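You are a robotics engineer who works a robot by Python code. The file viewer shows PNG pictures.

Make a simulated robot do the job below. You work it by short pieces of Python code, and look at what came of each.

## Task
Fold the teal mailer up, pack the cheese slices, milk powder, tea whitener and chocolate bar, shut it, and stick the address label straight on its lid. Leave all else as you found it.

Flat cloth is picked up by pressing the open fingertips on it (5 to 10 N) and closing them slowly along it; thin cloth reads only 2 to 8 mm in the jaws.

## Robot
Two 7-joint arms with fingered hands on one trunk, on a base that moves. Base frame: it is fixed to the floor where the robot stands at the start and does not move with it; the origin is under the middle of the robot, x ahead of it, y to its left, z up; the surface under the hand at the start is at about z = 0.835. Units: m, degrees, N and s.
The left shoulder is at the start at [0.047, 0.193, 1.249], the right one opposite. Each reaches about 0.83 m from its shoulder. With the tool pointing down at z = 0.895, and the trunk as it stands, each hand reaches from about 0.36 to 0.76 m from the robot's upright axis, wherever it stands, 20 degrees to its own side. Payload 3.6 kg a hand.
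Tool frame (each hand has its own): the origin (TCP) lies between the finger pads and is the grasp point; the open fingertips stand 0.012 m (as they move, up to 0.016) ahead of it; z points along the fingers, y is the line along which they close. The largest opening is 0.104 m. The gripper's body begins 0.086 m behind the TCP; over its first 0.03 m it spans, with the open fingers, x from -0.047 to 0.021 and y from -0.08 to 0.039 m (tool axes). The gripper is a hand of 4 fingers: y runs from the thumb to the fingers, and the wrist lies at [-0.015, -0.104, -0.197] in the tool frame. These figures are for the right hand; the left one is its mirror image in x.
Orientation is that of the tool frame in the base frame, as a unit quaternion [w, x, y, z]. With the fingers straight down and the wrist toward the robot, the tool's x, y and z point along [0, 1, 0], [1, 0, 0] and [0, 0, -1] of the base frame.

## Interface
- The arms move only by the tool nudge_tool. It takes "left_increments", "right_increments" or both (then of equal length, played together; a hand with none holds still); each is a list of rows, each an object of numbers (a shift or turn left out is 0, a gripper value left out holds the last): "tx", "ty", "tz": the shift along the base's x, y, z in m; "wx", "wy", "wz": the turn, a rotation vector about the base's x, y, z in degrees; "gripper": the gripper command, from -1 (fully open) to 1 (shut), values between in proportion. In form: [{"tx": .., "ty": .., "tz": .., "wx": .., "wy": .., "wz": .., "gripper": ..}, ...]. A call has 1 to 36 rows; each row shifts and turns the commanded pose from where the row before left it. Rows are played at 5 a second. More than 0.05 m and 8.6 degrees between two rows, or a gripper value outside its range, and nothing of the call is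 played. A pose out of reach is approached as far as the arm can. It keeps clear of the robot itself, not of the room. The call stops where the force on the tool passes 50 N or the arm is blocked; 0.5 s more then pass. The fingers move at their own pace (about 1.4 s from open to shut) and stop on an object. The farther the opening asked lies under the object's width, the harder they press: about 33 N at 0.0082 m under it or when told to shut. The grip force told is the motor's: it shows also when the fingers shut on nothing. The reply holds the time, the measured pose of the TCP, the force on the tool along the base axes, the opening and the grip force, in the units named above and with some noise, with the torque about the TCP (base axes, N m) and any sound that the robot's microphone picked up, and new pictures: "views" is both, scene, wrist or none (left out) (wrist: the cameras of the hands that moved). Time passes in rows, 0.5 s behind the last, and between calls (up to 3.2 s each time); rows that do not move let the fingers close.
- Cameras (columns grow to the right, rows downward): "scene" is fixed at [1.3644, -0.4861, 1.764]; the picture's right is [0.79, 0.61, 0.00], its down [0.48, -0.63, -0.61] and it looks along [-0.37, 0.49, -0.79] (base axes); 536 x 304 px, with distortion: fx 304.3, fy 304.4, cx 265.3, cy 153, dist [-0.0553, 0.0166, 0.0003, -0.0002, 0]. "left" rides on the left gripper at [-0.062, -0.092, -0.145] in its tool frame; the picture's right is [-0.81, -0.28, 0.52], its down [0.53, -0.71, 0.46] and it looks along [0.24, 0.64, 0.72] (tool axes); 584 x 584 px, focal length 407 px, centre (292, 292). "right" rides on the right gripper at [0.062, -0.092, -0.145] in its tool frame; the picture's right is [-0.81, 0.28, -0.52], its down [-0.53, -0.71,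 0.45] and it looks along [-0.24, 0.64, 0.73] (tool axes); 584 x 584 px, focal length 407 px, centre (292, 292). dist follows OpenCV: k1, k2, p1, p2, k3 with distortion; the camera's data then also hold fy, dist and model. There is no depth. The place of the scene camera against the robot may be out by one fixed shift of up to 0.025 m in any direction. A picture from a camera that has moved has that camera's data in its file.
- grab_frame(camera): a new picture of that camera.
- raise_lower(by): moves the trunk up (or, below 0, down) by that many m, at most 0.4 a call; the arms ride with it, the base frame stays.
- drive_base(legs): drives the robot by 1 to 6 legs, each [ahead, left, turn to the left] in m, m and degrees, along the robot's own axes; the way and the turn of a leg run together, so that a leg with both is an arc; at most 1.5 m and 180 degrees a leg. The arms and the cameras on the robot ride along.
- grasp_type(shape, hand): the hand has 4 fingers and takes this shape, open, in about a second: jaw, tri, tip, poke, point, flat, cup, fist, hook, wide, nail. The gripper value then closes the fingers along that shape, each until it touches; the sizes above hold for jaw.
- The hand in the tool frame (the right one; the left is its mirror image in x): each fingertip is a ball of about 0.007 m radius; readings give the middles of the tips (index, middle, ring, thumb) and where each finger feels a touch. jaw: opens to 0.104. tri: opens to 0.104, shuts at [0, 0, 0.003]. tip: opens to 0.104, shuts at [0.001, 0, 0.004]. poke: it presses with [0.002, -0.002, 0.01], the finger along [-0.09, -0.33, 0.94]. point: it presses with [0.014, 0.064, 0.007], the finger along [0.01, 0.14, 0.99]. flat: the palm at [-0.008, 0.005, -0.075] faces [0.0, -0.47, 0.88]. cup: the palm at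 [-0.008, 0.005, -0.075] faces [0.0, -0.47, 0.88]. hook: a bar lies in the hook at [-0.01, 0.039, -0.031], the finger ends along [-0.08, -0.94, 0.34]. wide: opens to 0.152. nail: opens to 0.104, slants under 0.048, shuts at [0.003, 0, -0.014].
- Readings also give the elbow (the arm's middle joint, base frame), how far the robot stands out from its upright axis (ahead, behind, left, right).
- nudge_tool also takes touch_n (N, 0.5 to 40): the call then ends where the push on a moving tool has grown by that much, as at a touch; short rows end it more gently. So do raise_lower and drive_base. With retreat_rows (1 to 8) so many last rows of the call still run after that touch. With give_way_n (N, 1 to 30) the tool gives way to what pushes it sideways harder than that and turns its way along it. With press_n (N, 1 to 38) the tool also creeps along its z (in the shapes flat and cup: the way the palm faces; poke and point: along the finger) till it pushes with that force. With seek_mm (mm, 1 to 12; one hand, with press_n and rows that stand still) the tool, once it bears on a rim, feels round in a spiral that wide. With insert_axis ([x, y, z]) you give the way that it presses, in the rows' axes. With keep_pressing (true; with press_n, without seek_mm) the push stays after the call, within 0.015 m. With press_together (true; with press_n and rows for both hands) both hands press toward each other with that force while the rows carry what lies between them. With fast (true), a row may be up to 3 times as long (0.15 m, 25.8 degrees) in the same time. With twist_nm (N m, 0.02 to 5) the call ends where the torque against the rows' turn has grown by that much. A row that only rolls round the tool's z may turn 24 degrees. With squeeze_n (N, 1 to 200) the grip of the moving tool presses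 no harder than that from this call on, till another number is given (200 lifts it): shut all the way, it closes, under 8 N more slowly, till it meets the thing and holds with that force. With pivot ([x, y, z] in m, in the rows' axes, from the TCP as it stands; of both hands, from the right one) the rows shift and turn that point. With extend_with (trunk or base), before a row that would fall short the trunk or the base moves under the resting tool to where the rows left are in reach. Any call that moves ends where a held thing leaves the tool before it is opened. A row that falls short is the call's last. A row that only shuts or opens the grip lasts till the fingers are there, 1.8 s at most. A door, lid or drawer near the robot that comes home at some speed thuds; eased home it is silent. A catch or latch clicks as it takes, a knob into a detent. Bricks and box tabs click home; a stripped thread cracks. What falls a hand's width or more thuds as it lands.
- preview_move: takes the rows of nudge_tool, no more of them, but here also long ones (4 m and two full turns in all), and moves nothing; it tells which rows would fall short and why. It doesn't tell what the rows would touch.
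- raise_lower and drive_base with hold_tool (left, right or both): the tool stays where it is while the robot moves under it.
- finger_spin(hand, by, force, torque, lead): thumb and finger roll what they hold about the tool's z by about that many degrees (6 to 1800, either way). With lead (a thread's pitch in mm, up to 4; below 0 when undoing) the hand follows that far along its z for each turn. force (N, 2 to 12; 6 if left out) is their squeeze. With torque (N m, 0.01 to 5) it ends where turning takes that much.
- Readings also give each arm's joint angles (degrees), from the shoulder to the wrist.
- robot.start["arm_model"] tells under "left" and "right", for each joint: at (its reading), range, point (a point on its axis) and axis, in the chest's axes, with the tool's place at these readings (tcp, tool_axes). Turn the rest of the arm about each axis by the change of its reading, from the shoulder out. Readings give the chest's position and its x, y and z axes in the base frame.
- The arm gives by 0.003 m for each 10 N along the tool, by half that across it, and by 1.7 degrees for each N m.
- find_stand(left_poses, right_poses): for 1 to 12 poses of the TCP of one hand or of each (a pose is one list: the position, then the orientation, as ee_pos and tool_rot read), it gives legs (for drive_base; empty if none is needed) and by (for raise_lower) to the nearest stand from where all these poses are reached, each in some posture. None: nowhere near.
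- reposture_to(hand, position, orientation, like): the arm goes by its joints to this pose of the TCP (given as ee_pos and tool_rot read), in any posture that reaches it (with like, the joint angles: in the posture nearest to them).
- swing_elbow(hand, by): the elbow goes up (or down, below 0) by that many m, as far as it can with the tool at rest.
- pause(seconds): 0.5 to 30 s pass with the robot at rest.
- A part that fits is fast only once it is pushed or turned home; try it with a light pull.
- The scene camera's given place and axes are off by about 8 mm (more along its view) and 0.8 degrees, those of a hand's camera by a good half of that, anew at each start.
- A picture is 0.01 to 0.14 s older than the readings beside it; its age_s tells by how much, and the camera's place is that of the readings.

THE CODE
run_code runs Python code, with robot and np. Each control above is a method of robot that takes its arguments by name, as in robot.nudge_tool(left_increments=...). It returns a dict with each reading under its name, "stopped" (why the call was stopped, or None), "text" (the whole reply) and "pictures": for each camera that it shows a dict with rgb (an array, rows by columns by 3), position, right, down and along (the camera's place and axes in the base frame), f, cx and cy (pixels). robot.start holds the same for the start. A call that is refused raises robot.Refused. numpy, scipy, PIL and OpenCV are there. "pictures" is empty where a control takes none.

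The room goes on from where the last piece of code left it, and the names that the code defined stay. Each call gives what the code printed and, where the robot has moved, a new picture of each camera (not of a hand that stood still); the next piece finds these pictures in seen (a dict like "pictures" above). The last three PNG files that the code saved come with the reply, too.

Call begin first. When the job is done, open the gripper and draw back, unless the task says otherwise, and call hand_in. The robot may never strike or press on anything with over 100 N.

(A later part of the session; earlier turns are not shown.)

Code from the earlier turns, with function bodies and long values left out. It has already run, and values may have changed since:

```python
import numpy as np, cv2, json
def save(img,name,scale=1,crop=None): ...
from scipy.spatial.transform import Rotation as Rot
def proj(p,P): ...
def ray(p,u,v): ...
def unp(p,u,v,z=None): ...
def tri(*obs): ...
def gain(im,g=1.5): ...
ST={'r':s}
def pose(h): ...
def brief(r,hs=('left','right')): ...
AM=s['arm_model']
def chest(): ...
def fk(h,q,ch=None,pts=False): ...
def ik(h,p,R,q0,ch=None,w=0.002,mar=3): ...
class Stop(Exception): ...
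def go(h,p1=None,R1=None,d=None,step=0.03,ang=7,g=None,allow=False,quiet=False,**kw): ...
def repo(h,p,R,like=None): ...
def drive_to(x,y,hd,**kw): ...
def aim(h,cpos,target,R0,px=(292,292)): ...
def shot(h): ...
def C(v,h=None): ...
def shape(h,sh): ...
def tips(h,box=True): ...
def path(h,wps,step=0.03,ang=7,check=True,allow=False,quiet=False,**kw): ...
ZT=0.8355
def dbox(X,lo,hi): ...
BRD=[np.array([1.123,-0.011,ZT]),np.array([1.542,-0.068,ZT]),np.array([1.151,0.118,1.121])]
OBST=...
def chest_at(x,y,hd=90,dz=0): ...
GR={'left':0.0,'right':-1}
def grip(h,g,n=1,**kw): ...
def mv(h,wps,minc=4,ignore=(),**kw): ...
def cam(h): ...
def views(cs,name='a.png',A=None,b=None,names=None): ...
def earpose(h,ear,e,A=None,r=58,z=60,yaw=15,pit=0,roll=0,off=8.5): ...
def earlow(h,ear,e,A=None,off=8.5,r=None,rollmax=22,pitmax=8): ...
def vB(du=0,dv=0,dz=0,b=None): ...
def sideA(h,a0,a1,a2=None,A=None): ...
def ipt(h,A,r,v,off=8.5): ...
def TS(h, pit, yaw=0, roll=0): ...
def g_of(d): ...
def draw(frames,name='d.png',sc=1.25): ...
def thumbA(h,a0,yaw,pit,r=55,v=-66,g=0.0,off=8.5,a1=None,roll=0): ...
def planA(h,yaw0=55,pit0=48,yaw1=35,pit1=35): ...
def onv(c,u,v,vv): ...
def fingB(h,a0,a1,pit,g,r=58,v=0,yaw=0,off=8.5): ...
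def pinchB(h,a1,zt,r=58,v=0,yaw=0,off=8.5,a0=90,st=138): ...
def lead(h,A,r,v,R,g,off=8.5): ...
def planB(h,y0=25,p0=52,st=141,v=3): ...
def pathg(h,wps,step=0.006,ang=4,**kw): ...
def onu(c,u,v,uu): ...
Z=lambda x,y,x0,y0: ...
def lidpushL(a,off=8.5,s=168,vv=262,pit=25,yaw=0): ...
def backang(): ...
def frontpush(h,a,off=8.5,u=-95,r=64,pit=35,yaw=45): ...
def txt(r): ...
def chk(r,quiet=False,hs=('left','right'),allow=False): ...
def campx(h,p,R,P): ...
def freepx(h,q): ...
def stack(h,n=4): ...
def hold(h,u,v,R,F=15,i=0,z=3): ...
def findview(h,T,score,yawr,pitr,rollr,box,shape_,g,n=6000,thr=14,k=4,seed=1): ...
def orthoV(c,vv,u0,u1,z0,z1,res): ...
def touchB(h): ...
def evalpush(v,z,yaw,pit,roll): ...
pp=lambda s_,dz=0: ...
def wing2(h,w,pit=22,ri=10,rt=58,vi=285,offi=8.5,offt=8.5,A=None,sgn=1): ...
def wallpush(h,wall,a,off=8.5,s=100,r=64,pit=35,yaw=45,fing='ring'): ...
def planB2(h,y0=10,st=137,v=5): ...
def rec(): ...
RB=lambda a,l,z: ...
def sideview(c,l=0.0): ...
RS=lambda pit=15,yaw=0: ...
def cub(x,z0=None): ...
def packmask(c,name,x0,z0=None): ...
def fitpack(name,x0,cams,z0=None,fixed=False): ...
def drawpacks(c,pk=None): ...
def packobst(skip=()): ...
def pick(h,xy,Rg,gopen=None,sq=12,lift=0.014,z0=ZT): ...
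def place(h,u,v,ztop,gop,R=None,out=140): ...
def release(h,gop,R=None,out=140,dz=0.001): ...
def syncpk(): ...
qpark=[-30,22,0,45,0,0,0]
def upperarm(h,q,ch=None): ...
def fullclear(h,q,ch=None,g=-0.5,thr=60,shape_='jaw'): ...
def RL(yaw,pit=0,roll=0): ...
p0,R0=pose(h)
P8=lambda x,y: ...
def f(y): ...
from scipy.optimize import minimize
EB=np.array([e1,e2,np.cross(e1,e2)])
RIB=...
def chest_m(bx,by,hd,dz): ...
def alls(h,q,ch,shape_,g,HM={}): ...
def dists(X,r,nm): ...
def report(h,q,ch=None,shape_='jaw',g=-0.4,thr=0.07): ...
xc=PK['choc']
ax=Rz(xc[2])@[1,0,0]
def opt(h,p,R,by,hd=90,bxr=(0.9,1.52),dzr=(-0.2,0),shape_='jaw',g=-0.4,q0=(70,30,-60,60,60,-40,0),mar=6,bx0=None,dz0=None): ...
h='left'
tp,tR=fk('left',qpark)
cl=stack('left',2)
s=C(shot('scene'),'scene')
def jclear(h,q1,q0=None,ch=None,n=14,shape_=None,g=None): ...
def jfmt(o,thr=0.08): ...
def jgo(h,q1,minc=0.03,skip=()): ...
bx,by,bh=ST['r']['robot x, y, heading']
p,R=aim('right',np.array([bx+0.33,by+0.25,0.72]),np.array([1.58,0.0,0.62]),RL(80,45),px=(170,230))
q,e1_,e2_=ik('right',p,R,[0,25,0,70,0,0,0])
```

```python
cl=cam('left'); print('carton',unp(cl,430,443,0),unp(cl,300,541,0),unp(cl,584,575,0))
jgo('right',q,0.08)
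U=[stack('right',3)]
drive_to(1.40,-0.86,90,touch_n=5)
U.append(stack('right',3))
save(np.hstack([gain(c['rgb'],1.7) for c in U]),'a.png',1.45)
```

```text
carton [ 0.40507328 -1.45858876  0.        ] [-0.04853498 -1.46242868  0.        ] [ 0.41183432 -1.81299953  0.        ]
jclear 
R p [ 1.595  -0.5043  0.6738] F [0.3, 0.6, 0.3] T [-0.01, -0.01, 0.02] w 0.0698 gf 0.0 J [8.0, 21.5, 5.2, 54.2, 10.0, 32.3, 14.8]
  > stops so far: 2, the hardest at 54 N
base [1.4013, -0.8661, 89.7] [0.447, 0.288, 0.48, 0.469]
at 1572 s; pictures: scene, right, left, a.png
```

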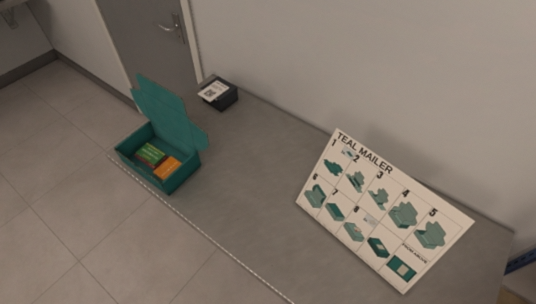

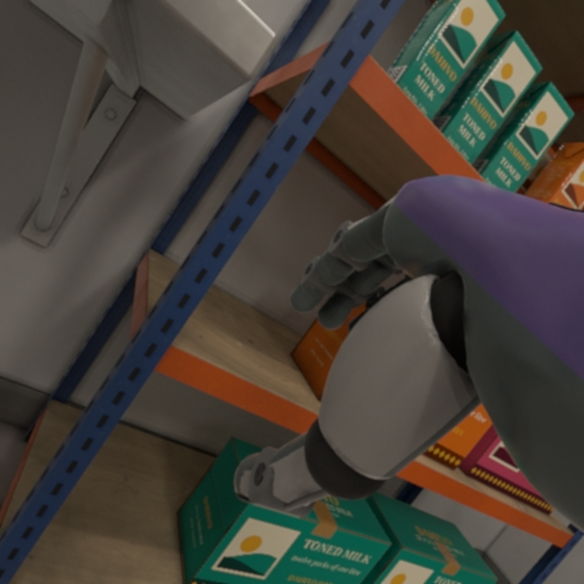

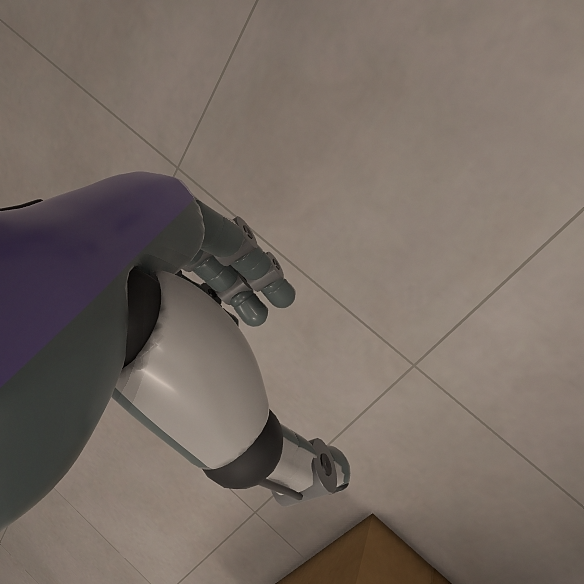

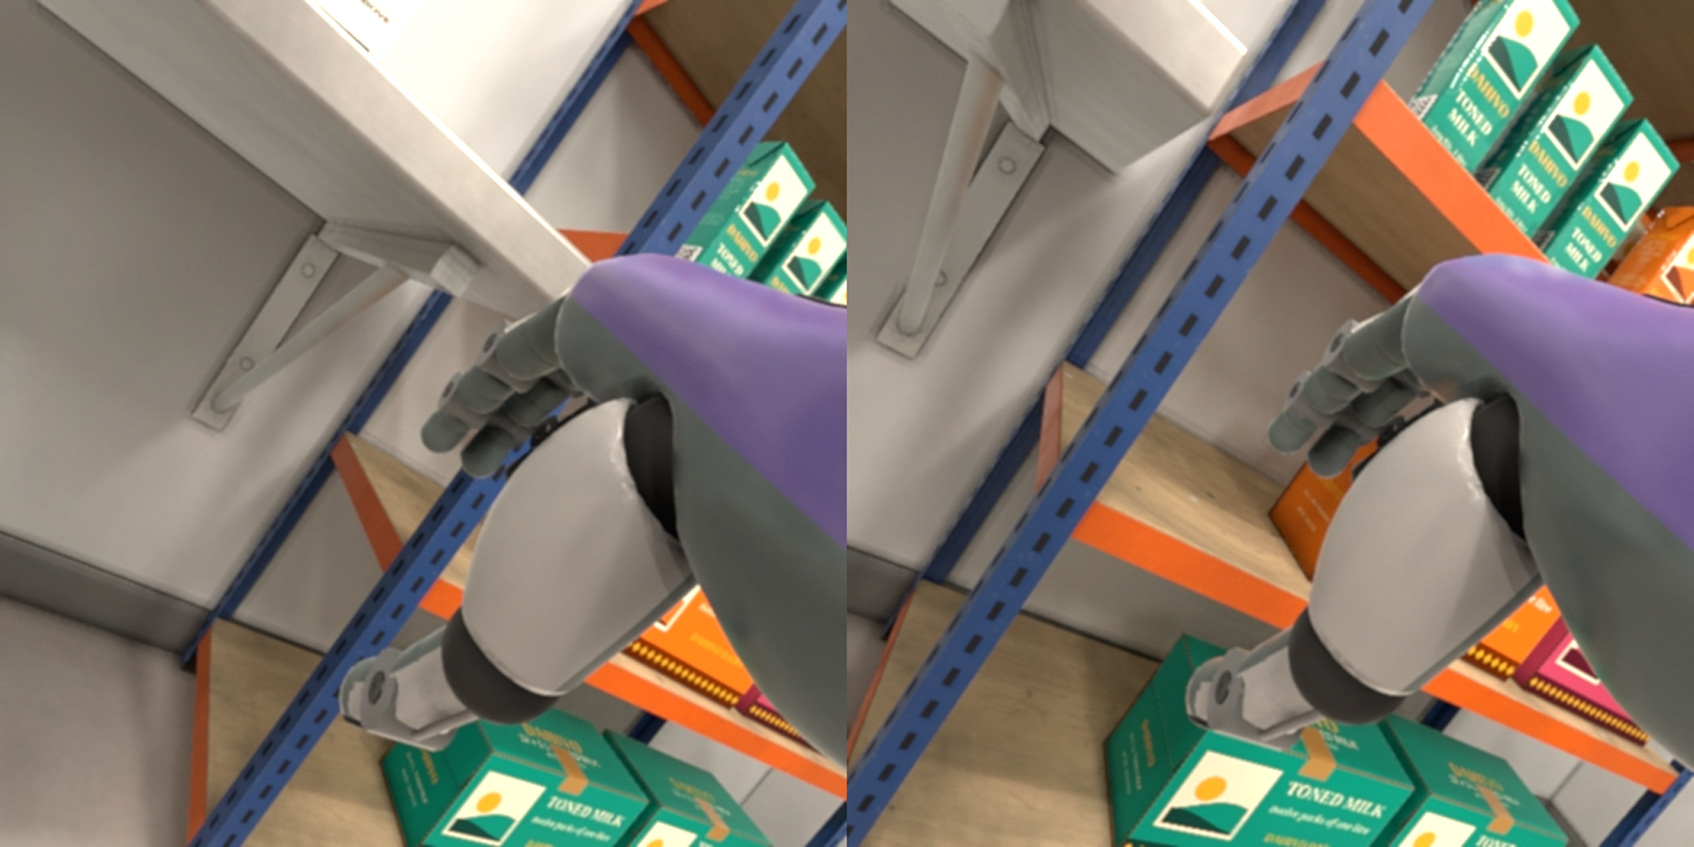

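```python
k=1/1.45
print('foot',tri((U[0],219*k,403*k),(U[1],(910-847)*k,328*k)))
print('strut top',tri((U[0],398*k,270*k),(U[1],(985-847)*k,65*k)))
def onplane(c,u,v,ax,val):
    d=ray(c,u,v); return c['position']+d*(val-c['position'][ax])/d[ax]
print('arm end',onplane(U[0],455*k,270*k,0,1.65),onplane(U[0],462*k,294*k,0,1.66))
# post edges: intersect vertical planes
def vline(obs):
    A=[];b=[]
    for c,u,v in obs:
        d=ray(c,u,v); n=np.array([-d[1],d[0]]); n/=np.linalg.norm(n); A.append(n); b.append(n@c['position'][:2])
    return np.linalg.lstsq(np.array(A),np.array(b),rcond=None)[0]
print('post left',vline([(U[0],795*k,5*k),(U[0],188*k,843*k),(U[1],(1362-847)*k,3*k),(U[1],(850-847)*k,760*k)]))
print('post right',vline([(U[0],845*k,35*k),(U[0],250*k,843*k),(U[1],(1432-847)*k,3*k),(U[1],(858-847)*k,843*k)]))
print('table corner',onplane(U[1],(1247-847)*k,50*k,2,ZT),onplane(U[1],(1212-847)*k,112*k,1,-0.293))
```

```text
foot (array([1.64234017, 0.33834222, 0.45011668]), [array([-0.3,  0.6]), array([ 0.4, -0.7])])
strut top (array([ 1.64363197, -0.11287591,  0.76543228]), [array([ 0.1, -0.1]), array([-0.1,  0.2])])
arm end [ 1.65       -0.22294758  0.78184377] [ 1.66       -0.23743931  0.76950159]
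post left [ 1.83153573 -0.09329993]
post right [ 1.86777626 -0.14198382]
table corner [ 1.76413447 -0.28178906  0.8355    ] [ 1.76532563 -0.293       0.79892341]
at 1572 s; pictures: none, as the robot has not moved
```

```python
OBST['rack']=([1.828,-0.142,0],[2.8,0.4,2.0]); OBST['brk']=([1.62,-0.245,0.76],[1.665,0.33,0.8])
for by_ in (-0.35,-0.335):
  for s_,roll,dy in ((0.042,20,5),(0.042,28,0),(0.042,28,8),(0.042,35,0),(0.042,35,6),(0.03,35,3)):
    p=np.r_[xc[:2],ZT+0.010]+ax*s_; R=RL(93+dy,0,roll)
    t,q,bx_,dz_,err,ch=opt('right',p,R,by_,bxr=(1.3,1.51),dzr=(-0.131,-0.129),shape_='tip',q0=[90,12,-50,82,45,-70,45],bx0=1.49,dz0=-0.13)
    print(by_,s_,roll,dy,'| t %.0f'%t,np.round(q),round(bx_,3),'%.3f'%err,report('right',q,ch,'tip'))
```

```text
-0.35 0.042 20 5 | t 14 [ 96.  15. -68.  84.  42. -65.  63.] 1.51 0.000 wall/palm:11 rack/upper:14 board/forearm:14 rib/forearm:54 table/palm:61
-0.35 0.042 28 0 | t 21 [ 85.  13. -54.  87.  34. -66.  63.] 1.51 0.000 wall/palm:15 rack/upper:21 board/forearm:21 table/upper:44 rib/forearm:52
-0.35 0.042 28 8 | t 30 [ 82.  11. -48.  84.  40. -66.  48.] 1.51 0.000 wall/palm:6 rack/upper:30 board/forearm:30 table/upper:36 rib/forearm:65
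-0.35 0.042 35 0 | t 28 [ 78.  21. -47.  92.  42. -61.  57.] 1.457 0.000 wall/palm:15 rack/upper:28 table/upper:28 board/forearm:28 rib/forearm:60
-0.35 0.042 35 6 | t 34 [ 79.  24. -46.  89.  52. -59.  46.] 1.437 0.000 wall/palm:7 board/forearm:34 rack/upper:34 table/upper:34
-0.35 0.03 35 3 | t 29 [ 80.  15. -49.  87.  41. -60.  56.] 1.487 0.000 wall/palm:12 rack/upper:29 table/upper:29 board/forearm:29 rib/forearm:60
-0.335 0.042 20 5 | t 18 [ 90.  14. -61.  88.  37. -70.  61.] 1.51 0.000 wall/palm:11 rack/upper:18 board/forearm:18 rib/forearm:53 table/palm:61
-0.335 0.042 28 0 | t 24 [ 81.  12. -51.  91.  31. -70.  62.] 1.51 0.000 wall/palm:15 rack/upper:24 board/forearm:24 table/upper:28 rib/forearm:52
-0.335 0.042 28 8 | t 31 [ 80.  18. -47.  91.  43. -67.  48.] 1.471 0.000 wall/palm:6 board/forearm:31 rack/upper:31 table/upper:31 rib/forearm:64
-0.335 0.042 35 0 | t 28 [ 76.  27. -46.  98.  44. -60.  57.] 1.426 0.000 wall/palm:15 board/forearm:28 rack/upper:28 table/upper:28 rib/forearm:60
-0.335 0.042 35 6 | t 34 [ 77.  29. -45.  95.  54. -59.  46.] 1.408 0.000 wall/palm:7 board/forearm:34 rack/upper:34 table/upper:34
-0.335 0.03 35 3 | t 29 [ 78.  23. -48.  95.  44. -60.  56.] 1.446 0.000 wall/palm:12 board/forearm:29 rack/upper:29 table/upper:29 rib/forearm:60
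at 1572 s; pictures: none, as the robot has not moved
```

```python
for dz0 in (-0.07,-0.13,-0.18):
 for by_ in (-0.46,-0.43,-0.40,-0.37):
  for s_,roll,dy in ((0.042,34,3),):
    p=np.r_[xc[:2],ZT+0.010]+ax*s_; R=RL(93+dy,0,roll)
    t,q,bx_,dz_,err,ch=opt('right',p,R,by_,bxr=(1.3,1.56 if by_<-0.42 else 1.53),dzr=(dz0-0.001,dz0+0.001),shape_='tip',q0=[85,12,-50,70,45,-60,45],bx0=1.49,dz0=dz0)
    print(dz0,by_,s_,roll,dy,'| t %.0f'%t,np.round(q),round(bx_,3),'%.3f'%err,report('right',q,ch,'tip'))
```

```text
-0.07 -0.46 0.042 34 3 | t -32 [ 98.   5. -81.  29. 100. -33.  14.] 1.451 0.000 board/forearm:-32 wall/palm:11 rib/forearm:39 table/palm:45
-0.07 -0.43 0.042 34 3 | t -5 [ 97.   5. -82.  43.  78. -31.  39.] 1.512 0.000 board/forearm:-5 wall/palm:11 table/palm:45 rib/forearm:58 rack/upper:65
-0.07 -0.4 0.042 34 3 | t 13 [ 95.   9. -82.  56.  63. -33.  56.] 1.53 0.000 wall/palm:11 board/forearm:13 rack/upper:28 table/palm:45 rib/forearm:69
-0.07 -0.37 0.042 34 3 | t 22 [ 81.   9. -59.  68.  44. -46.  54.] 1.53 0.000 wall/palm:11 rack/upper:22 board/forearm:22 table/palm:45 rib/forearm:68
-0.13 -0.46 0.042 34 3 | t -4 [106.   5. -79.  42.  80. -37.  38.] 1.509 0.000 board/forearm:-4 wall/palm:11 table/palm:45 rib/forearm:56 rack/upper:68
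-0.13 -0.43 0.042 34 3 | t 15 [105.   5. -79.  52.  67. -39.  54.] 1.549 0.000 wall/palm:11 board/forearm:15 rack/upper:28 table/palm:45 rib/forearm:67
-0.13 -0.4 0.042 34 3 | t 25 [ 91.   9. -57.  68.  47. -52.  53.] 1.53 0.000 wall/palm:11 rack/upper:25 board/forearm:25 table/palm:45 rib/forearm:67
-0.13 -0.37 0.042 34 3 | t 30 [ 82.   7. -46.  78.  37. -61.  52.] 1.53 0.000 wall/palm:11 rack/upper:30 board/forearm:30 table/upper:32 rib/forearm:66
-0.18 -0.46 0.042 34 3 | t 8 [112.   5. -76.  48.  74. -43.  46.] 1.53 0.000 board/forearm:8 wall/palm:11 table/palm:45 rack/upper:47 rib/forearm:62
-0.18 -0.43 0.042 34 3 | t 24 [105.   6. -64.  60.  56. -51.  54.] 1.549 0.000 wall/palm:11 rack/upper:24 board/forearm:24 table/palm:45 rib/forearm:67
-0.18 -0.4 0.042 34 3 | t 30 [ 94.  14. -51.  77.  49. -61.  53.] 1.495 0.000 wall/palm:11 board/forearm:30 rack/upper:30 table/upper:30 rib/forearm:66
-0.18 -0.37 0.042 34 3 | t 30 [ 91.  29. -52.  92.  56. -60.  53.] 1.414 0.000 wall/palm:11 board/forearm:30 rack/upper:30 table/upper:30 rib/forearm:66
at 1572 s; pictures: none, as the robot has not moved
```

```python
def bestq(h,p,R,ch,q0,shape_='tip',g=-0.4,mar=6,cap=0.05):
    rg=np.array(AM[h]['range'])
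    def eq(x):
        tp,tR=fk(h,x[:7]*50,ch); return np.r_[(tp-p)*10,Rot.from_matrix(tR@R.T).as_rotvec()]
    def iq(x):
        tp,tR,X,r,nm=alls(h,x[:7]*50,ch,shape_,g); D=dists(X,r,nm)
        return np.r_[D['board'][-16:],[d[-16:].min() for k,d in D.items() if k!='board']]*10-x[7]
    bd=[((a+mar)/50,(b-mar)/50) for a,b in rg]; bd[3]=(15/50,bd[3][1]); bd+=[(-1,cap*10)]
    q0=np.array(q0,float)
    o=minimize(lambda x:-x[7]+0.002*np.sum((x[:7]-q0/50)**2),np.r_[q0/50,0],constraints=[{'type':'eq','fun':eq},{'type':'ineq','fun':iq}],bounds=bd,method='SLSQP',options={'maxiter':60})
    return o.x[7]*100,o.x[:7]*50,np.abs(eq(o.x)).max()
RC=RL(96,0,34)
for by_ in (-0.365,-0.40,-0.43,-0.46,-0.49,-0.52):
    q=np.array([82,12,-46,80,40,-60,52.]); row=[]
    for xx in (1.42,1.45,1.48,1.51,1.54,1.57,1.60,1.63):
        t,q2,err=bestq('right',np.array([xx,0.255,ZT+0.045]),RC,chest_m(1.49,by_,90,-0.13),q)
        if err<0.003: q=q2
        row.append('%4.0f'%t if err<0.003 else '   -')
    print(by_,' '.join(row),np.round(q))
```

```text
-0.365   20   25   17    9    4   -0   -3   -5 [ 68.  17.  -3.  91.  47. -85.  18.]
-0.4   13   28   33   26   20   16   14   10 [ 74.   9.   3.  80.  40. -86.  10.]
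-0.43    4   24   39   43   37   34   31   32 [ 92. -17.  49.  70.  -4. -92. -23.]
-0.46   -8   16   36   50   50   50   50   31 [103. -17.  67.  57. -18. -84. -31.]
-0.49  -27    1   27   49   50   50   50   28 [111. -11.  82.  39. -31. -73. -32.]
-0.52    -    -    -    -    -    -    -    - [ 82.  12. -46.  80.  40. -60.  52.]
at 1572 s; pictures: none, as the robot has not moved
```

```python
XS=(1.425,1.45,1.48,1.51,1.54,1.57,1.60)
rollof=lambda xx:float(np.interp(xx,[1.46,1.60],[35,15]))
for dz0 in (-0.13,-0.17):
 for bx_ in (1.49,1.52):
  for by_ in (-0.39,-0.41,-0.43):
    q=np.array([88,10,-52,72,45,-56,52.]); row=[]; qs=[]
    for xx in XS:
        t,q2,err=bestq('right',np.array([xx,0.261,ZT+0.018]),RL(96,0,rollof(xx)),chest_m(bx_,by_,90,dz0),q,cap=0.035)
        if err<0.003: q=q2
        row.append('%4.0f'%t if err<0.003 else '   -'); qs.append(q)
    print(dz0,bx_,by_,' '.join(row),np.round(qs[0]),np.round(q))
```

```text
-0.13 1.49 -0.39   27   33   27   23   20   18   16 [ 87.  15. -52.  77.  49. -56.  51.] [ 75.  15. -19.  86.  31. -83.  20.]
-0.13 1.49 -0.41   24   35   35   34   31   28   26 [ 95.  17. -63.  70.  57. -48.  52.] [ 78.  13. -19.  79.  30. -81.  18.]
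-0.13 1.49 -0.43   17   32   35   35   35   35   35 [104.  16. -78.  62.  71. -39.  51.] [ 81.  11. -18.  72.  30. -78.  15.]
-0.13 1.52 -0.39   28   31   24   20   17   14   12 [ 86.   9. -49.  74.  44. -57.  50.] [ 75.  10. -19.  85.  26. -84.  21.]
-0.13 1.52 -0.41   25   35   35   31   28   25   23 [ 93.  11. -58.  67.  52. -51.  51.] [ 78.   8. -18.  79.  25. -81.  18.]
-0.13 1.52 -0.43   19   32   35   35   35   35   35 [105.  11. -79.  58.  69. -39.  53.] [ 81.   5. -15.  72.  24. -79.  15.]
-0.17 1.49 -0.39   27   17   11    7    4    1   -2 [ 90.  15. -48.  81.  48. -62.  52.] [ 81.  19. -23.  89.  36. -86.  25.]
-0.17 1.49 -0.41   28   27   21   17   13   10    8 [ 95.  15. -53.  74.  53. -57.  51.] [ 84.  17. -23.  83.  35. -84.  23.]
-0.17 1.49 -0.43   24   35   32   28   24   21   19 [105.  17. -69.  67.  65. -48.  52.] [ 87.  15. -22.  76.  34. -82.  20.]
-0.17 1.52 -0.39   25   14    7    3   -0   -3   -6 [ 90.  10. -47.  78.  44. -63.  53.] [ 81.  14. -23.  89.  31. -87.  26.]
-0.17 1.52 -0.41   29   25   17   13   10    6    4 [ 94.   9. -50.  71.  48. -59.  51.] [ 84.  12. -22.  82.  30. -85.  23.]
-0.17 1.52 -0.43   25   35   29   25   21   18   15 [102.  11. -62.  64.  58. -51.  51.] [ 87.  10. -21.  75.  29. -83.  20.]
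at 1572 s; pictures: none, as the robot has not moved
```

```python
h='right'
def sweepopt(q0,p,R):
    rg=np.array(AM[h]['range']); chf=chest_m(1.49,-0.41,90,-0.13)
    def iq(x):
        out=[]
        tp,tR,X,r,nm=alls(h,x[:7]*50,chf,'tip',-0.4)
        for d in np.linspace(0,0.5,21):
            D=dists(X-[0,d,0],r,nm); D['table']=dbox(X-[0,d,0],*OBST['table'])-r; D['wall']=0.335-X[:,1]+d-r
            out+=[D['board'].min(),D['rack'].min(),D['table'].min()]
            if d==0: out.append(D['wall'].min())
        return np.array(out)*10-x[7]
    bd=[((a+8)/50,(b-8)/50) for a,b in rg]+[(-1,0.45)]
    q0=np.array(q0,float)
    o=minimize(lambda x:-x[7]+0.05*np.sum((x[:7]-q0/50)**2),np.r_[q0/50,0],constraints=[{'type':'ineq','fun':iq}],bounds=bd,method='SLSQP',options={'maxiter':60})
    return o.x[7]*100,o.x[:7]*50
t,qsw=sweepopt([82,11,-18,72,30,-78,15],None,None); print(t,np.round(qsw)); tp,tR=fk(h,qsw,chest_m(1.49,-0.41,90,-0.13)); print(tp,np.round(tR,2))
drive_to(1.40,-1.02,90,touch_n=5)
jgo(h,[20,20,0,125,10,-70,15],0.05)
r=chk(robot.raise_lower(by=-0.13)); print(chest(),chest_m(*ST['r']['robot x, y, heading'],-0.13)); print(ST['r']['stands out'],ST['r']['left_elbow'])
shape(h,'tip'); grip(h,-0.4,1)
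print(jfmt(jclear(h,qsw),0.2))
```

```text
44.99999999999786 [  83.    7.   -4.   80.   32. -101.   15.]
[1.60806199 0.22700228 0.91554706] [[-0.91 -0.14 -0.39]
 [-0.07  0.98 -0.2 ]
 [ 0.41 -0.16 -0.9 ]]
base [1.4071, -1.0224, 89.8] [0.447, 0.288, 0.48, 0.468]
jclear 
R p [ 1.6455 -0.5303  0.939 ] F [0.2, -0.9, 0.1] T [-0.02, 0.01, -0.01] w 0.0698 gf 0.2 J [19.7, 20.7, -0.4, 125.1, 10.0, -69.5, 15.8]
  > stops so far: 2, the hardest at 54 N
L p [ 0.9558 -1.2614  0.4236] F [0.7, 0.2, -0.8] T [0.0, 0.0, -0.02] w 0.0692 gf 0.1 J [-17.2, 20.4, 2.3, 37.6, -5.0, 6.8, 2.2]
R p [ 1.6474 -0.5302  0.8084] F [1.1, -0.2, -0.3] T [-0.04, 0.02, 0.01] w 0.0698 gf 0.1 J [26.7, 21.2, 1.9, 132.3, 10.5, -71.8, 16.3]
  > stops so far: 2, the hardest at 54 N
(array([ 1.403 , -0.9567,  1.1244]), array([[-8.000e-04, -1.000e+00, -5.000e-04],
       [ 8.496e-01, -1.000e-03,  5.274e-01],
       [-5.274e-01,  0.000e+00,  8.496e-01]])) (array([ 1.40731921, -0.95950038,  1.1224    ]), array([[ 0.002967  , -0.99999391,  0.0018389 ],
       [ 0.84997947,  0.00349065,  0.52680424],
       [-0.52680745,  0.        ,  0.84998465]]))
[0.547, 0.288, 0.48, 0.371] [1.0999, -1.1392, 0.8996]
table/index@0.77:56
at 1582 s; pictures: scene, right, left
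```

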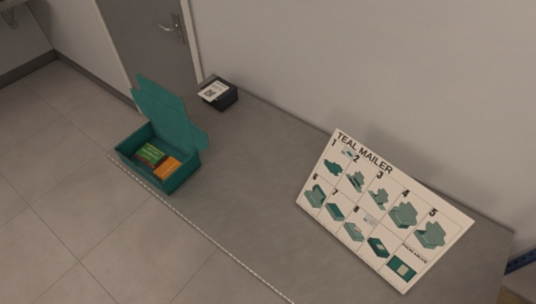

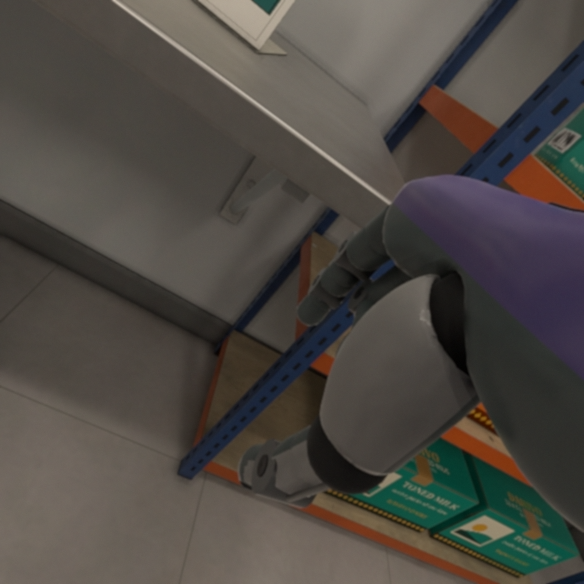

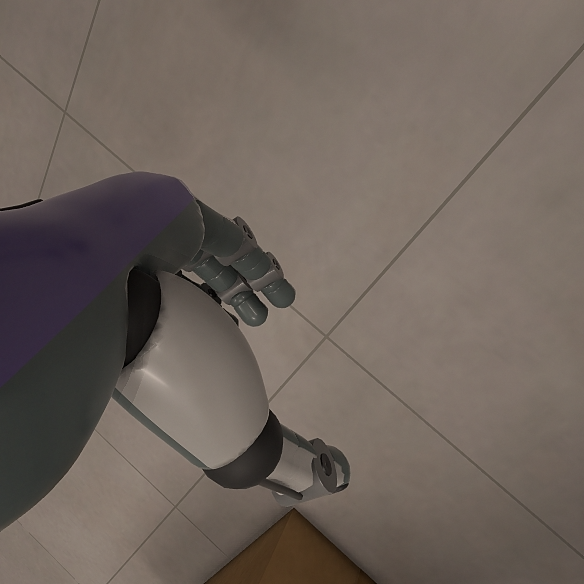

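```python
go(h,d=[0,0.04,0.11],step=0.025,quiet=True)
jgo(h,qsw,0.05)
print(np.round(np.mean([chk(robot.pause(seconds=0.5),True)['right_fingertips'] for i in range(3)],0)*1000,1))
drive_to(1.49,-0.85,90,touch_n=5)
print(report(h,ST['r']['right_joint angles'],None,'tip',thr=0.2))
c=cam(h); im=gain(c['rgb']).copy()
for P in (BRD[1],BRD[1]+BRD[2]-BRD[0],[1.765,-0.293,ZT],[1.765,0.33,ZT]):
    u=proj(c,np.array(P)); 
    if not np.isnan(u).any(): cv2.circle(im,tuple(np.round(u).astype(int).tolist()),4,(255,0,0),1)
save(im,'a.png',1.6)
```

```text
jclear table/index_tip@0.85:76
R p [ 1.5207 -0.3836  0.9171] F [0.0, 0.5, 0.3] T [-0.01, 0.01, 0.02] w 0.0747 gf 0.1 J [83.4, 14.1, -12.4, 80.2, 41.1, -96.6, 20.7]
  > stops so far: 2, the hardest at 54 N
[[  0.7  44.1   4.2]
 [ -9.4  -4.1 -46.8]
 [-24.4  -7.2 -54.9]
 [  0.  -44.6   2.9]]
base [1.4828, -0.8482, 89.9] [0.698, 0.288, 0.48, 0.331]
table/palm:122 board/index_tip:129 rack/wrist:132
at 1592 s; pictures: scene, right, left, a.png
```

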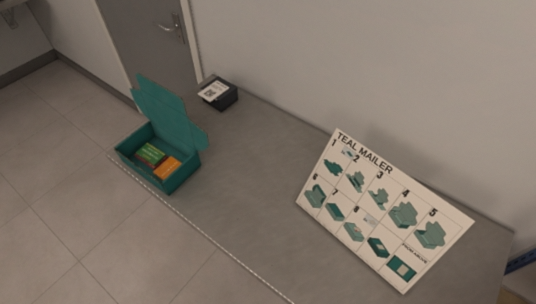

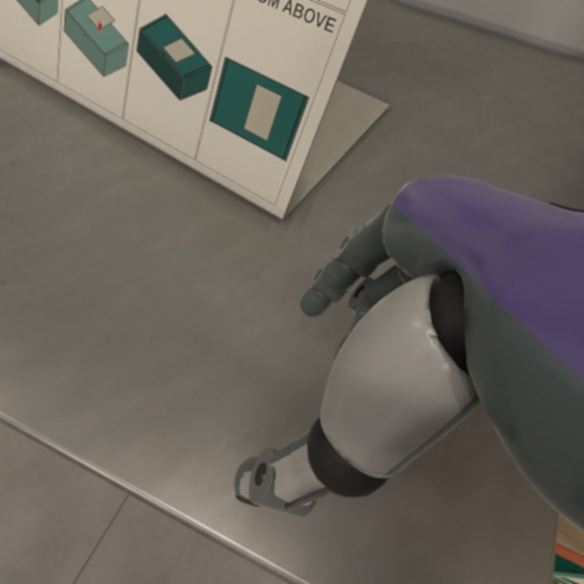

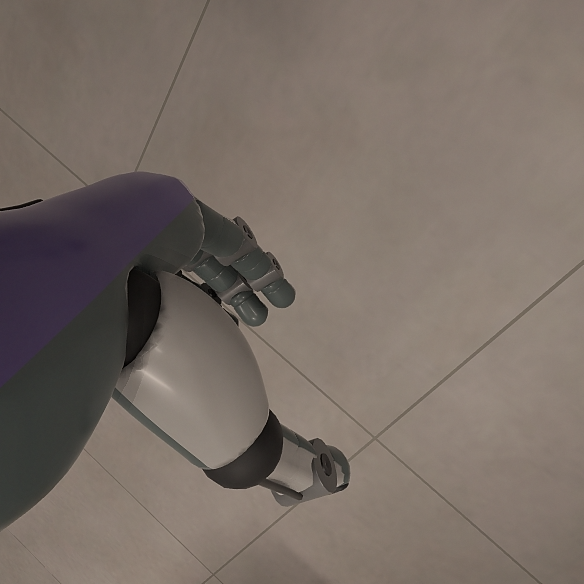

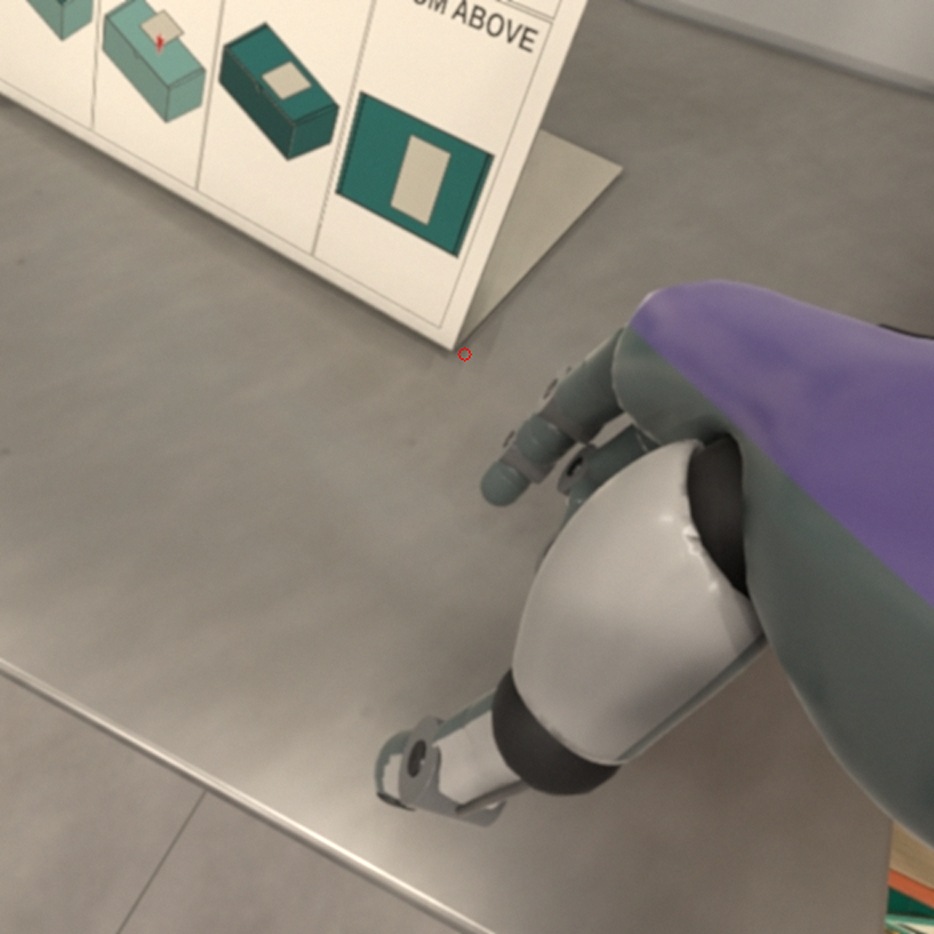

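```python
def drive_chk(x,y,hd=90,minc=0.025,**kw):
    bx,by,bh=ST['r']['robot x, y, heading']; q=ST['r'][h+'_joint angles']; best={}
    for t in np.linspace(0,1,9):
        tp,tR,X,r,nm=alls(h,q,chest_at(bx+(x-bx)*t,by+(y-by)*t,bh+(hd-bh)*t),ST['r'][h+'_shape'],-0.4); D=dists(X,r,nm); D['table']=dbox(X,*OBST['table'])-r
        for k,d in D.items():
            if d.min()<best.get(k,(1,))[0]: best[k]=(d.min(),k,nm[int(np.argmin(d))],round(t,2))
    o=sorted(best.values()); print(jfmt(o))
    if o[0][0]<minc: raise Stop('too close')
    return drive_to(x,y,hd,touch_n=4,**kw)
drive_chk(1.49,-0.70); CR=[cam(h)]
drive_chk(1.49,-0.58); CR.append(cam(h))
drive_chk(1.49,-0.48); CR.append(stack(h,2))
brief(ST['r'],(h,))
save(np.hstack([drawpacks(c,{'c':xc}) for c in CR[1:]]),'a.png')
```

```text
board/index_tip@1.0:46 rack/forearm@1.0:53 table/index_tip@0.38:64
base [1.493, -0.6988, 90.3] [0.698, 0.288, 0.48, 0.33]
rack/forearm@0.88:29 board/index_tip@0.0:44 table/upper@0.75:54
base [1.4911, -0.5804, 89.6] [0.697, 0.288, 0.48, 0.33]
rack/upper@1.0:19 board/cam@1.0:45 table/upper@0.38:53
Traceback (most recent call last):
  File "code234", line 12, in <module>
    drive_chk(1.49,-0.48); CR.append(stack(h,2))
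    ~~~~~~~~~^^^^^^^^^^^^
  File "code234", line 8, in drive_chk
    if o[0][0]<minc: raise Stop('too close')
                     ^^^^^^^^^^^^^^^^^^^^^^^
Stop: too close
at 1599 s; pictures: scene, right, left
```

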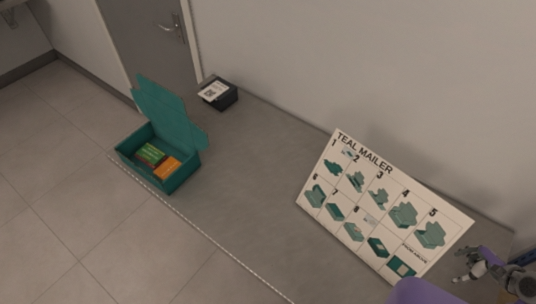

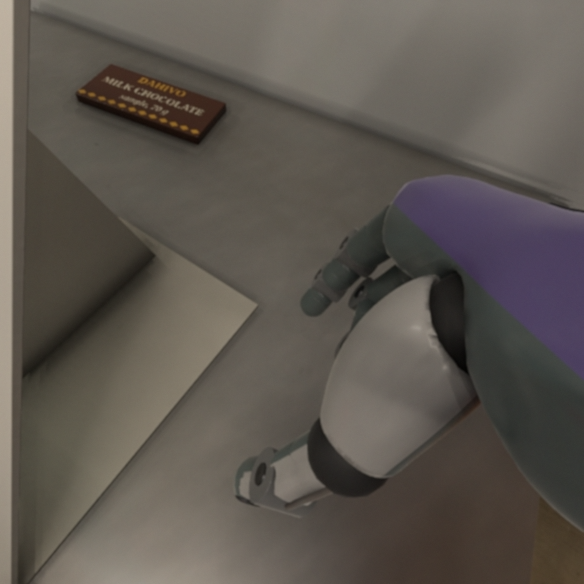

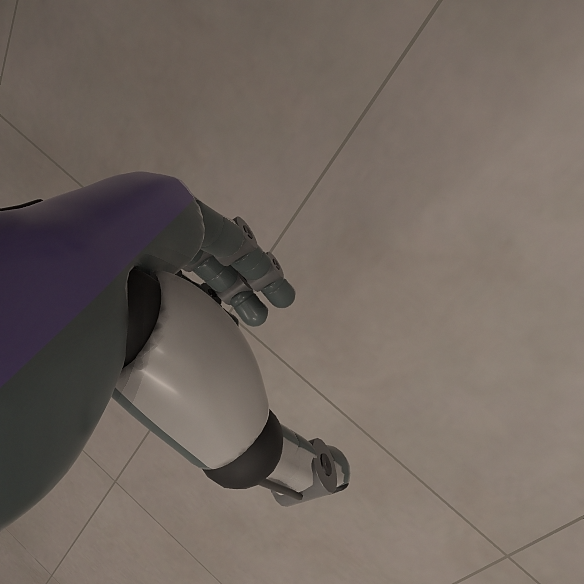

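```python
print(ST['r']['right_elbow'],ST['r']['right_joint angles'])
r=chk(robot.swing_elbow(hand=h,by=-0.012),hs=(h,)); print(r['right_elbow'],report(h,r['right_joint angles'],None,'tip',thr=0.1))
CR.append(stack(h,3)); save(drawpacks(CR[-1],{'c':xc}),'a.png',3,crop=(60,40,420,260))
```

```text
[1.7546, -0.2491, 0.9485] [83.4, 14.0, -12.3, 80.1, 41.1, -96.6, 20.7]
R p [1.6129 0.0524 0.9165] F [0.4, -0.6, 0.5] T [0.04, -0.02, -0.01] w 0.0747 gf 0.0 J [82.4, 7.9, -4.3, 80.1, 32.9, -100.5, 15.3]
  > stops so far: 2, the hardest at 54 N
[1.7271, -0.2502, 0.9396] rack/forearm:40 table/upper:46 board/thumb_tip:63
at 1599 s; pictures: scene, a.png
```

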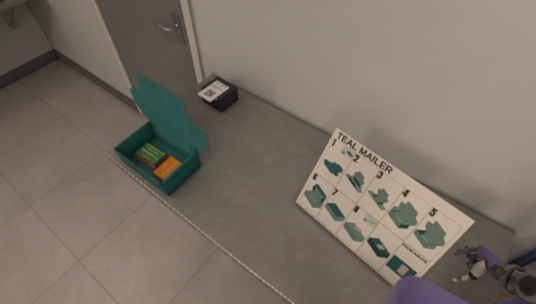

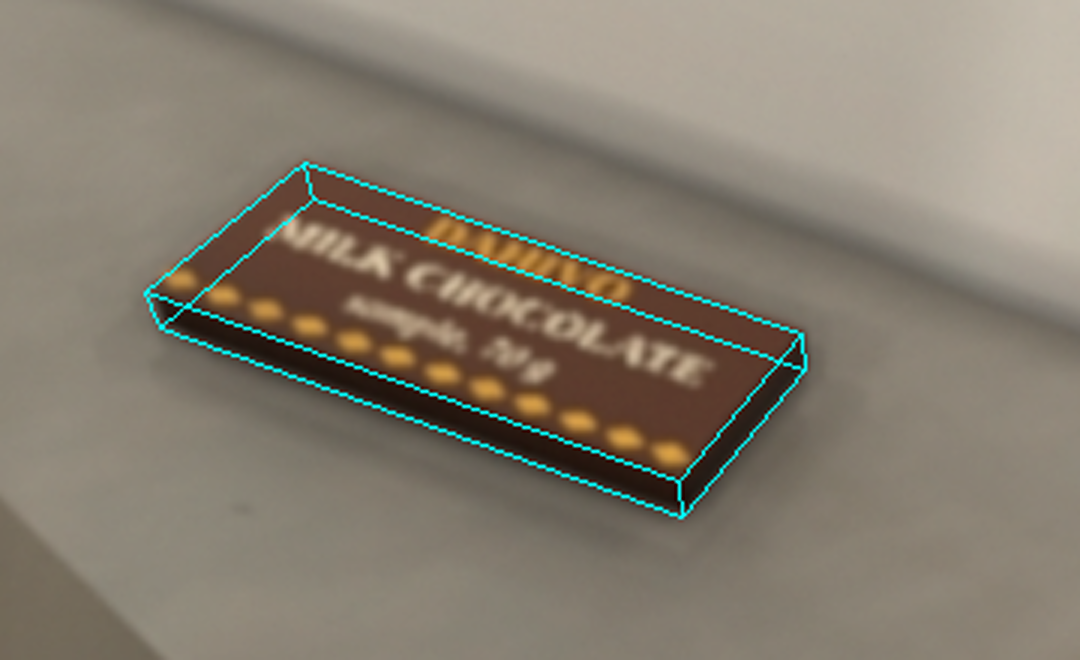

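```python
c=CR[-1]
print([np.round(proj(c,BRD[1]+(BRD[2]-BRD[0])*t-EB[2]*0.005)) for t in (0,0.2,0.4,0.6)],'plate',unp(c,258,304,ZT+0.002),'rib',unp(c,157,256,ZT+0.002),proj(c,RIB[21]),proj(c,RIB[31]))
drive_chk(1.488,-0.48)
drive_chk(1.488,-0.413)
brief(ST['r'],(h,)); print(ST['r']['right_elbow'],report(h,ST['r']['right_joint angles'],None,'tip',thr=0.1))
CR.append(stack(h,2)); save(drawpacks(CR[-1],{'c':xc}),'a.png')
```

```text
[array([ 46., 576.]), array([ 52., 513.]), array([ 59., 422.]), array([ 72., 280.])] plate [1.56405764 0.11727382 0.8375    ] rib [1.48118404 0.11824599 0.8375    ] [166.86793675 261.05275572] [ 85.32946618 184.00087375]
rack/forearm@0.0:40 board/cam@1.0:43 table/upper@0.38:46
base [1.4882, -0.4811, 89.8] [0.697, 0.288, 0.48, 0.31]
wall/palm@1.0:41 board/cam@0.12:44 rack/forearm@0.0:45 table/upper@0.38:46
base [1.4883, -0.4156, 89.9] [0.698, 0.288, 0.48, 0.31]
R p [1.6047 0.2212 0.9176] F [0.1, 0.3, 0.4] T [0.02, 0.02, 0.0] w 0.0747 gf 0.1 J [82.5, 8.0, -4.4, 80.1, 32.9, -100.5, 15.4]
  > stops so far: 2, the hardest at 54 N
[1.7235, -0.0794, 0.9433] wall/palm:40 rack/forearm:47 table/upper:47 board/cam:71
at 1604 s; pictures: scene, right, left, a.png
```

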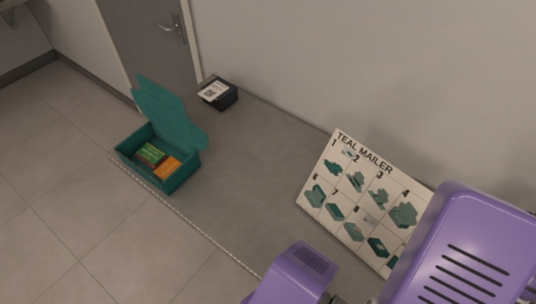

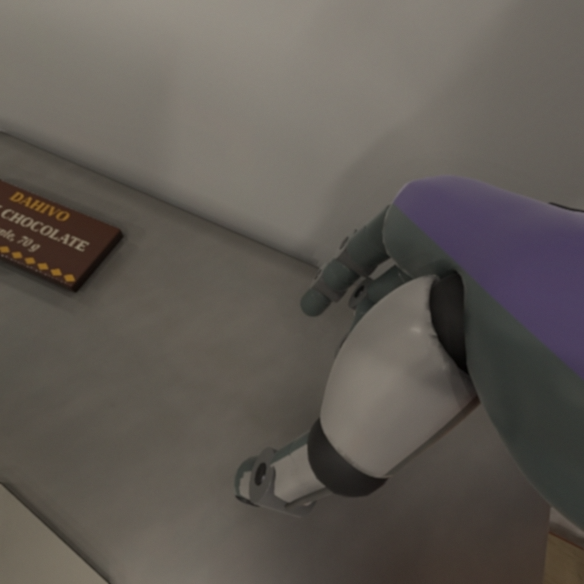

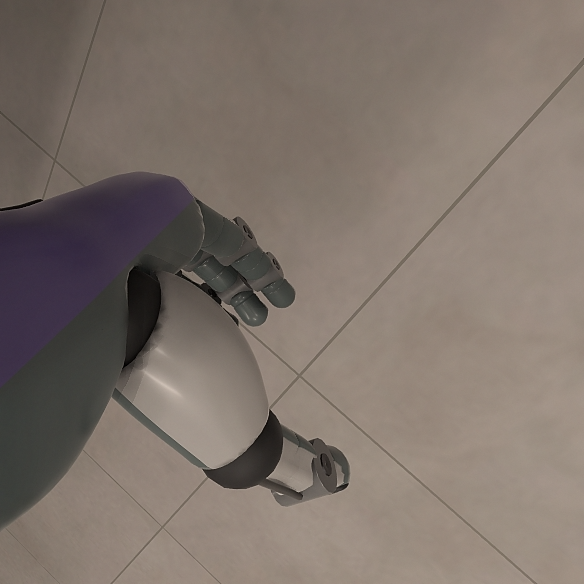

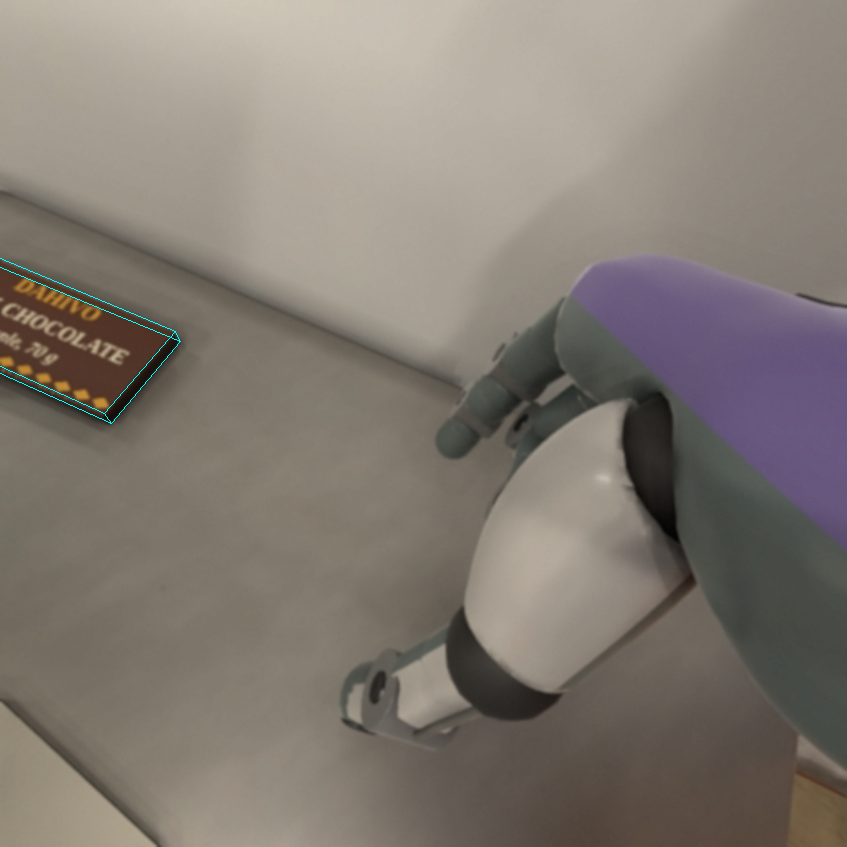

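```python
c=CR[-1]; print('wall line',unp(c,2,132),unp(c,316,267))
def armmin(q,ch=None):
    tp,tR,X,r,nm=alls(h,q,ch,ST['r'][h+'_shape'],-0.4); D=dists(X,r,nm)
    return min(d[-16:].min() for d in D.values())*1000
def fixelbow(tol=0.005,cap=0.04):
    q=np.array(ST['r'][h+'_joint angles']); p,R=fk(h,q)
    t,qb,err=bestq(h,p,R,chest(),q,shape_=ST['r'][h+'_shape'],cap=cap)
    dz=fk(h,qb,None,True)[2][3][2]-fk(h,q,None,True)[2][3][2]
    if err<0.003 and abs(dz)>tol and t>armmin(q)+3:
        r=chk(robot.swing_elbow(hand=h,by=float(np.clip(dz,-0.03,0.03))),True); print('  swing %.3f ->'%dz,report(h,r[h+'_joint angles'],None,r[h+'_shape'],thr=0.05))
def stepto(p,R,minc=14,step=0.005,touch=4,**kw):
    q=np.array(ST['r'][h+'_joint angles']); qn=ik(h,np.array(p),R,q,mar=0)[0]
    if armmin(qn)<minc: raise Stop('predicted '+report(h,qn,None,ST['r'][h+'_shape']))
    r=path(h,[(np.array(p),R)],step=step,ang=2,quiet=True,touch_n=touch,**kw)
    print(np.round(pose(h)[0],3),'el',r[h+'_elbow'],'F',r[h+'_wrist_force'],report(h,r[h+'_joint angles'],None,r[h+'_shape'],thr=0.05))
    fixelbow()
for xx,yy,zz,pit in ((1.59,0.235,0.065,-6),(1.575,0.245,0.05,-3),(1.555,0.255,0.04,0),(1.535,0.26,0.032,0),(1.515,0.262,0.028,0)):
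    stepto([xx,yy,ZT+zz],RL(95,pit,np.interp(xx,[1.46,1.60],[35,22])))
CR.append(stack(h,2)); save(drawpacks(CR[-1],{'c':xc}),'a.png')
```

```text
wall line [1.28397762 0.32941248 0.8355    ] [1.57758017 0.33399211 0.8355    ]
[1.589 0.236 0.901] el [1.7425, -0.083, 0.937] F [-0.2, -0.1, -0.1] rack/upper:26 wall/palm:31 table/upper:46
[1.574 0.244 0.887] el [1.7346, -0.0914, 0.928] F [-0.3, -0.3, 0.3] wall/palm:26 rack/upper:34 table/upper:35
[1.556 0.257 0.874] el [1.7318, -0.0926, 0.9237] F [0.1, 0.1, 0.0] wall/palm:18 table/upper:30 rack/upper:35
[1.535 0.258 0.867] el [1.7377, -0.0911, 0.9273] F [-0.9, 0.6, -0.5] wall/palm:17 table/upper:33 rack/upper:34
[1.517 0.26  0.864] el [1.7327, -0.0913, 0.9279] F [-0.1, 0.3, 0.5] wall/palm:13 table/upper:34 rack/upper:38
at 1612 s; pictures: scene, right, a.png
```

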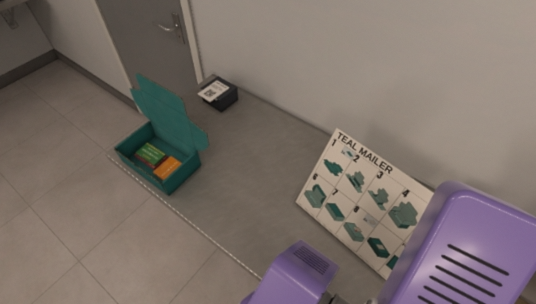

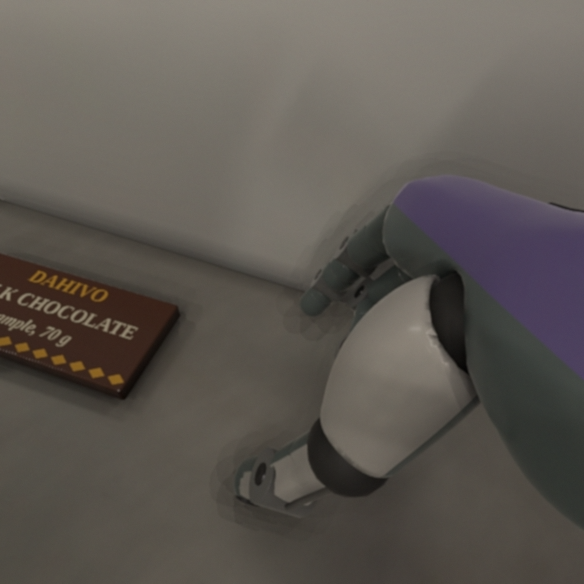

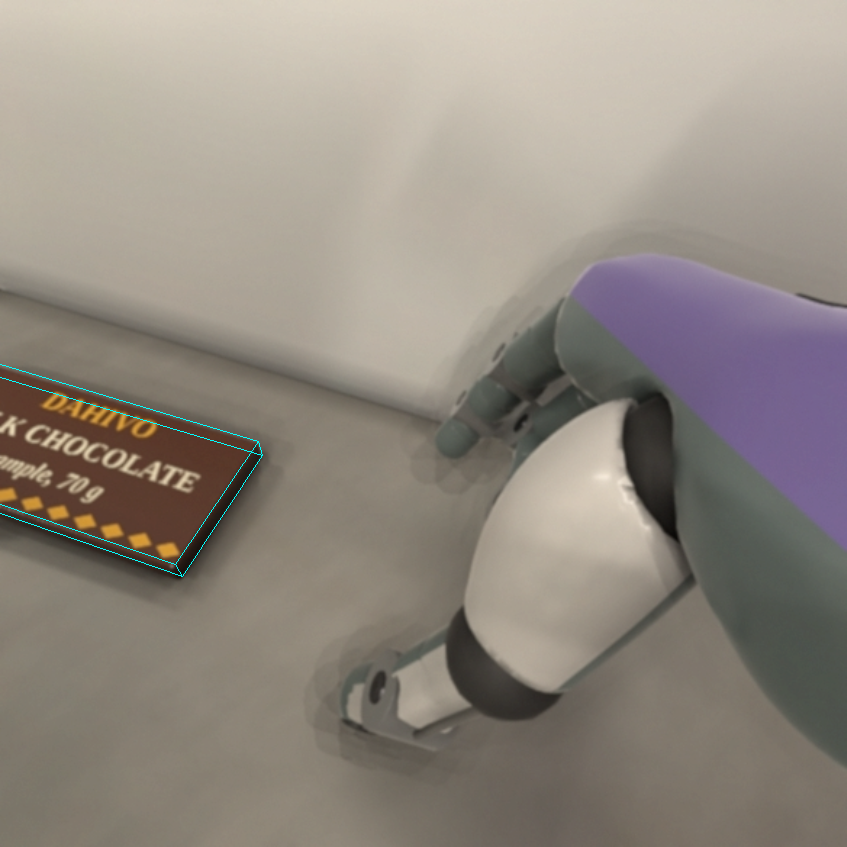

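```python
for xx,yy,zz in ((1.495,0.262,0.025),(1.475,0.262,0.022),(1.458,0.262,0.02),(1.442,0.262,0.019),(1.428,0.2615,0.018)):
    stepto([xx,yy,ZT+zz],RL(95,1,np.interp(xx,[1.46,1.60],[35,22])))
print(np.round((tips(h,False)-[0,0,ZT])*1000,1))
CR.append(stack(h,2)); save(drawpacks(CR[-1],{'c':xc}),'a.png')
```

```text
[1.493 0.264 0.859] el [1.7279, -0.0863, 0.934] F [-0.4, 0.2, 0.5] wall/palm:11 table/upper:38 rack/upper:41 board/forearm:48
[1.475 0.262 0.858] el [1.7256, -0.0856, 0.9318] F [-0.6, -0.1, 0.2] wall/palm:15 table/upper:38 board/forearm:38 rack/upper:45
[1.457 0.26  0.856] el [1.7168, -0.085, 0.9271] F [0.4, 0.0, -0.8] wall/palm:16 board/forearm:29 table/upper:34
  swing 0.014 -> wall/palm:15 board/forearm:34 rack/upper:37 table/upper:48
[1.442 0.263 0.853] el [1.7207, -0.0786, 0.9409] F [-0.5, 0.2, -0.5] wall/palm:14 board/forearm:22 table/upper:49 rack/upper:50
  swing 0.022 -> wall/palm:12 rack/upper:28 board/forearm:29
[1.429 0.262 0.854] el [1.7331, -0.0657, 0.9648] F [0.2, 0.1, -0.8] wall/palm:11 board/forearm:18 rack/upper:40
  swing 0.029 -> wall/palm:12 board/forearm:22 rack/upper:23
[[1422.7  305.3   16.3]
 [1463.8  259.7   51.8]
 [1480.9  258.    49.9]
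 [1430.9  216.9   15.9]]
at 1622 s; pictures: scene, right, a.png
```

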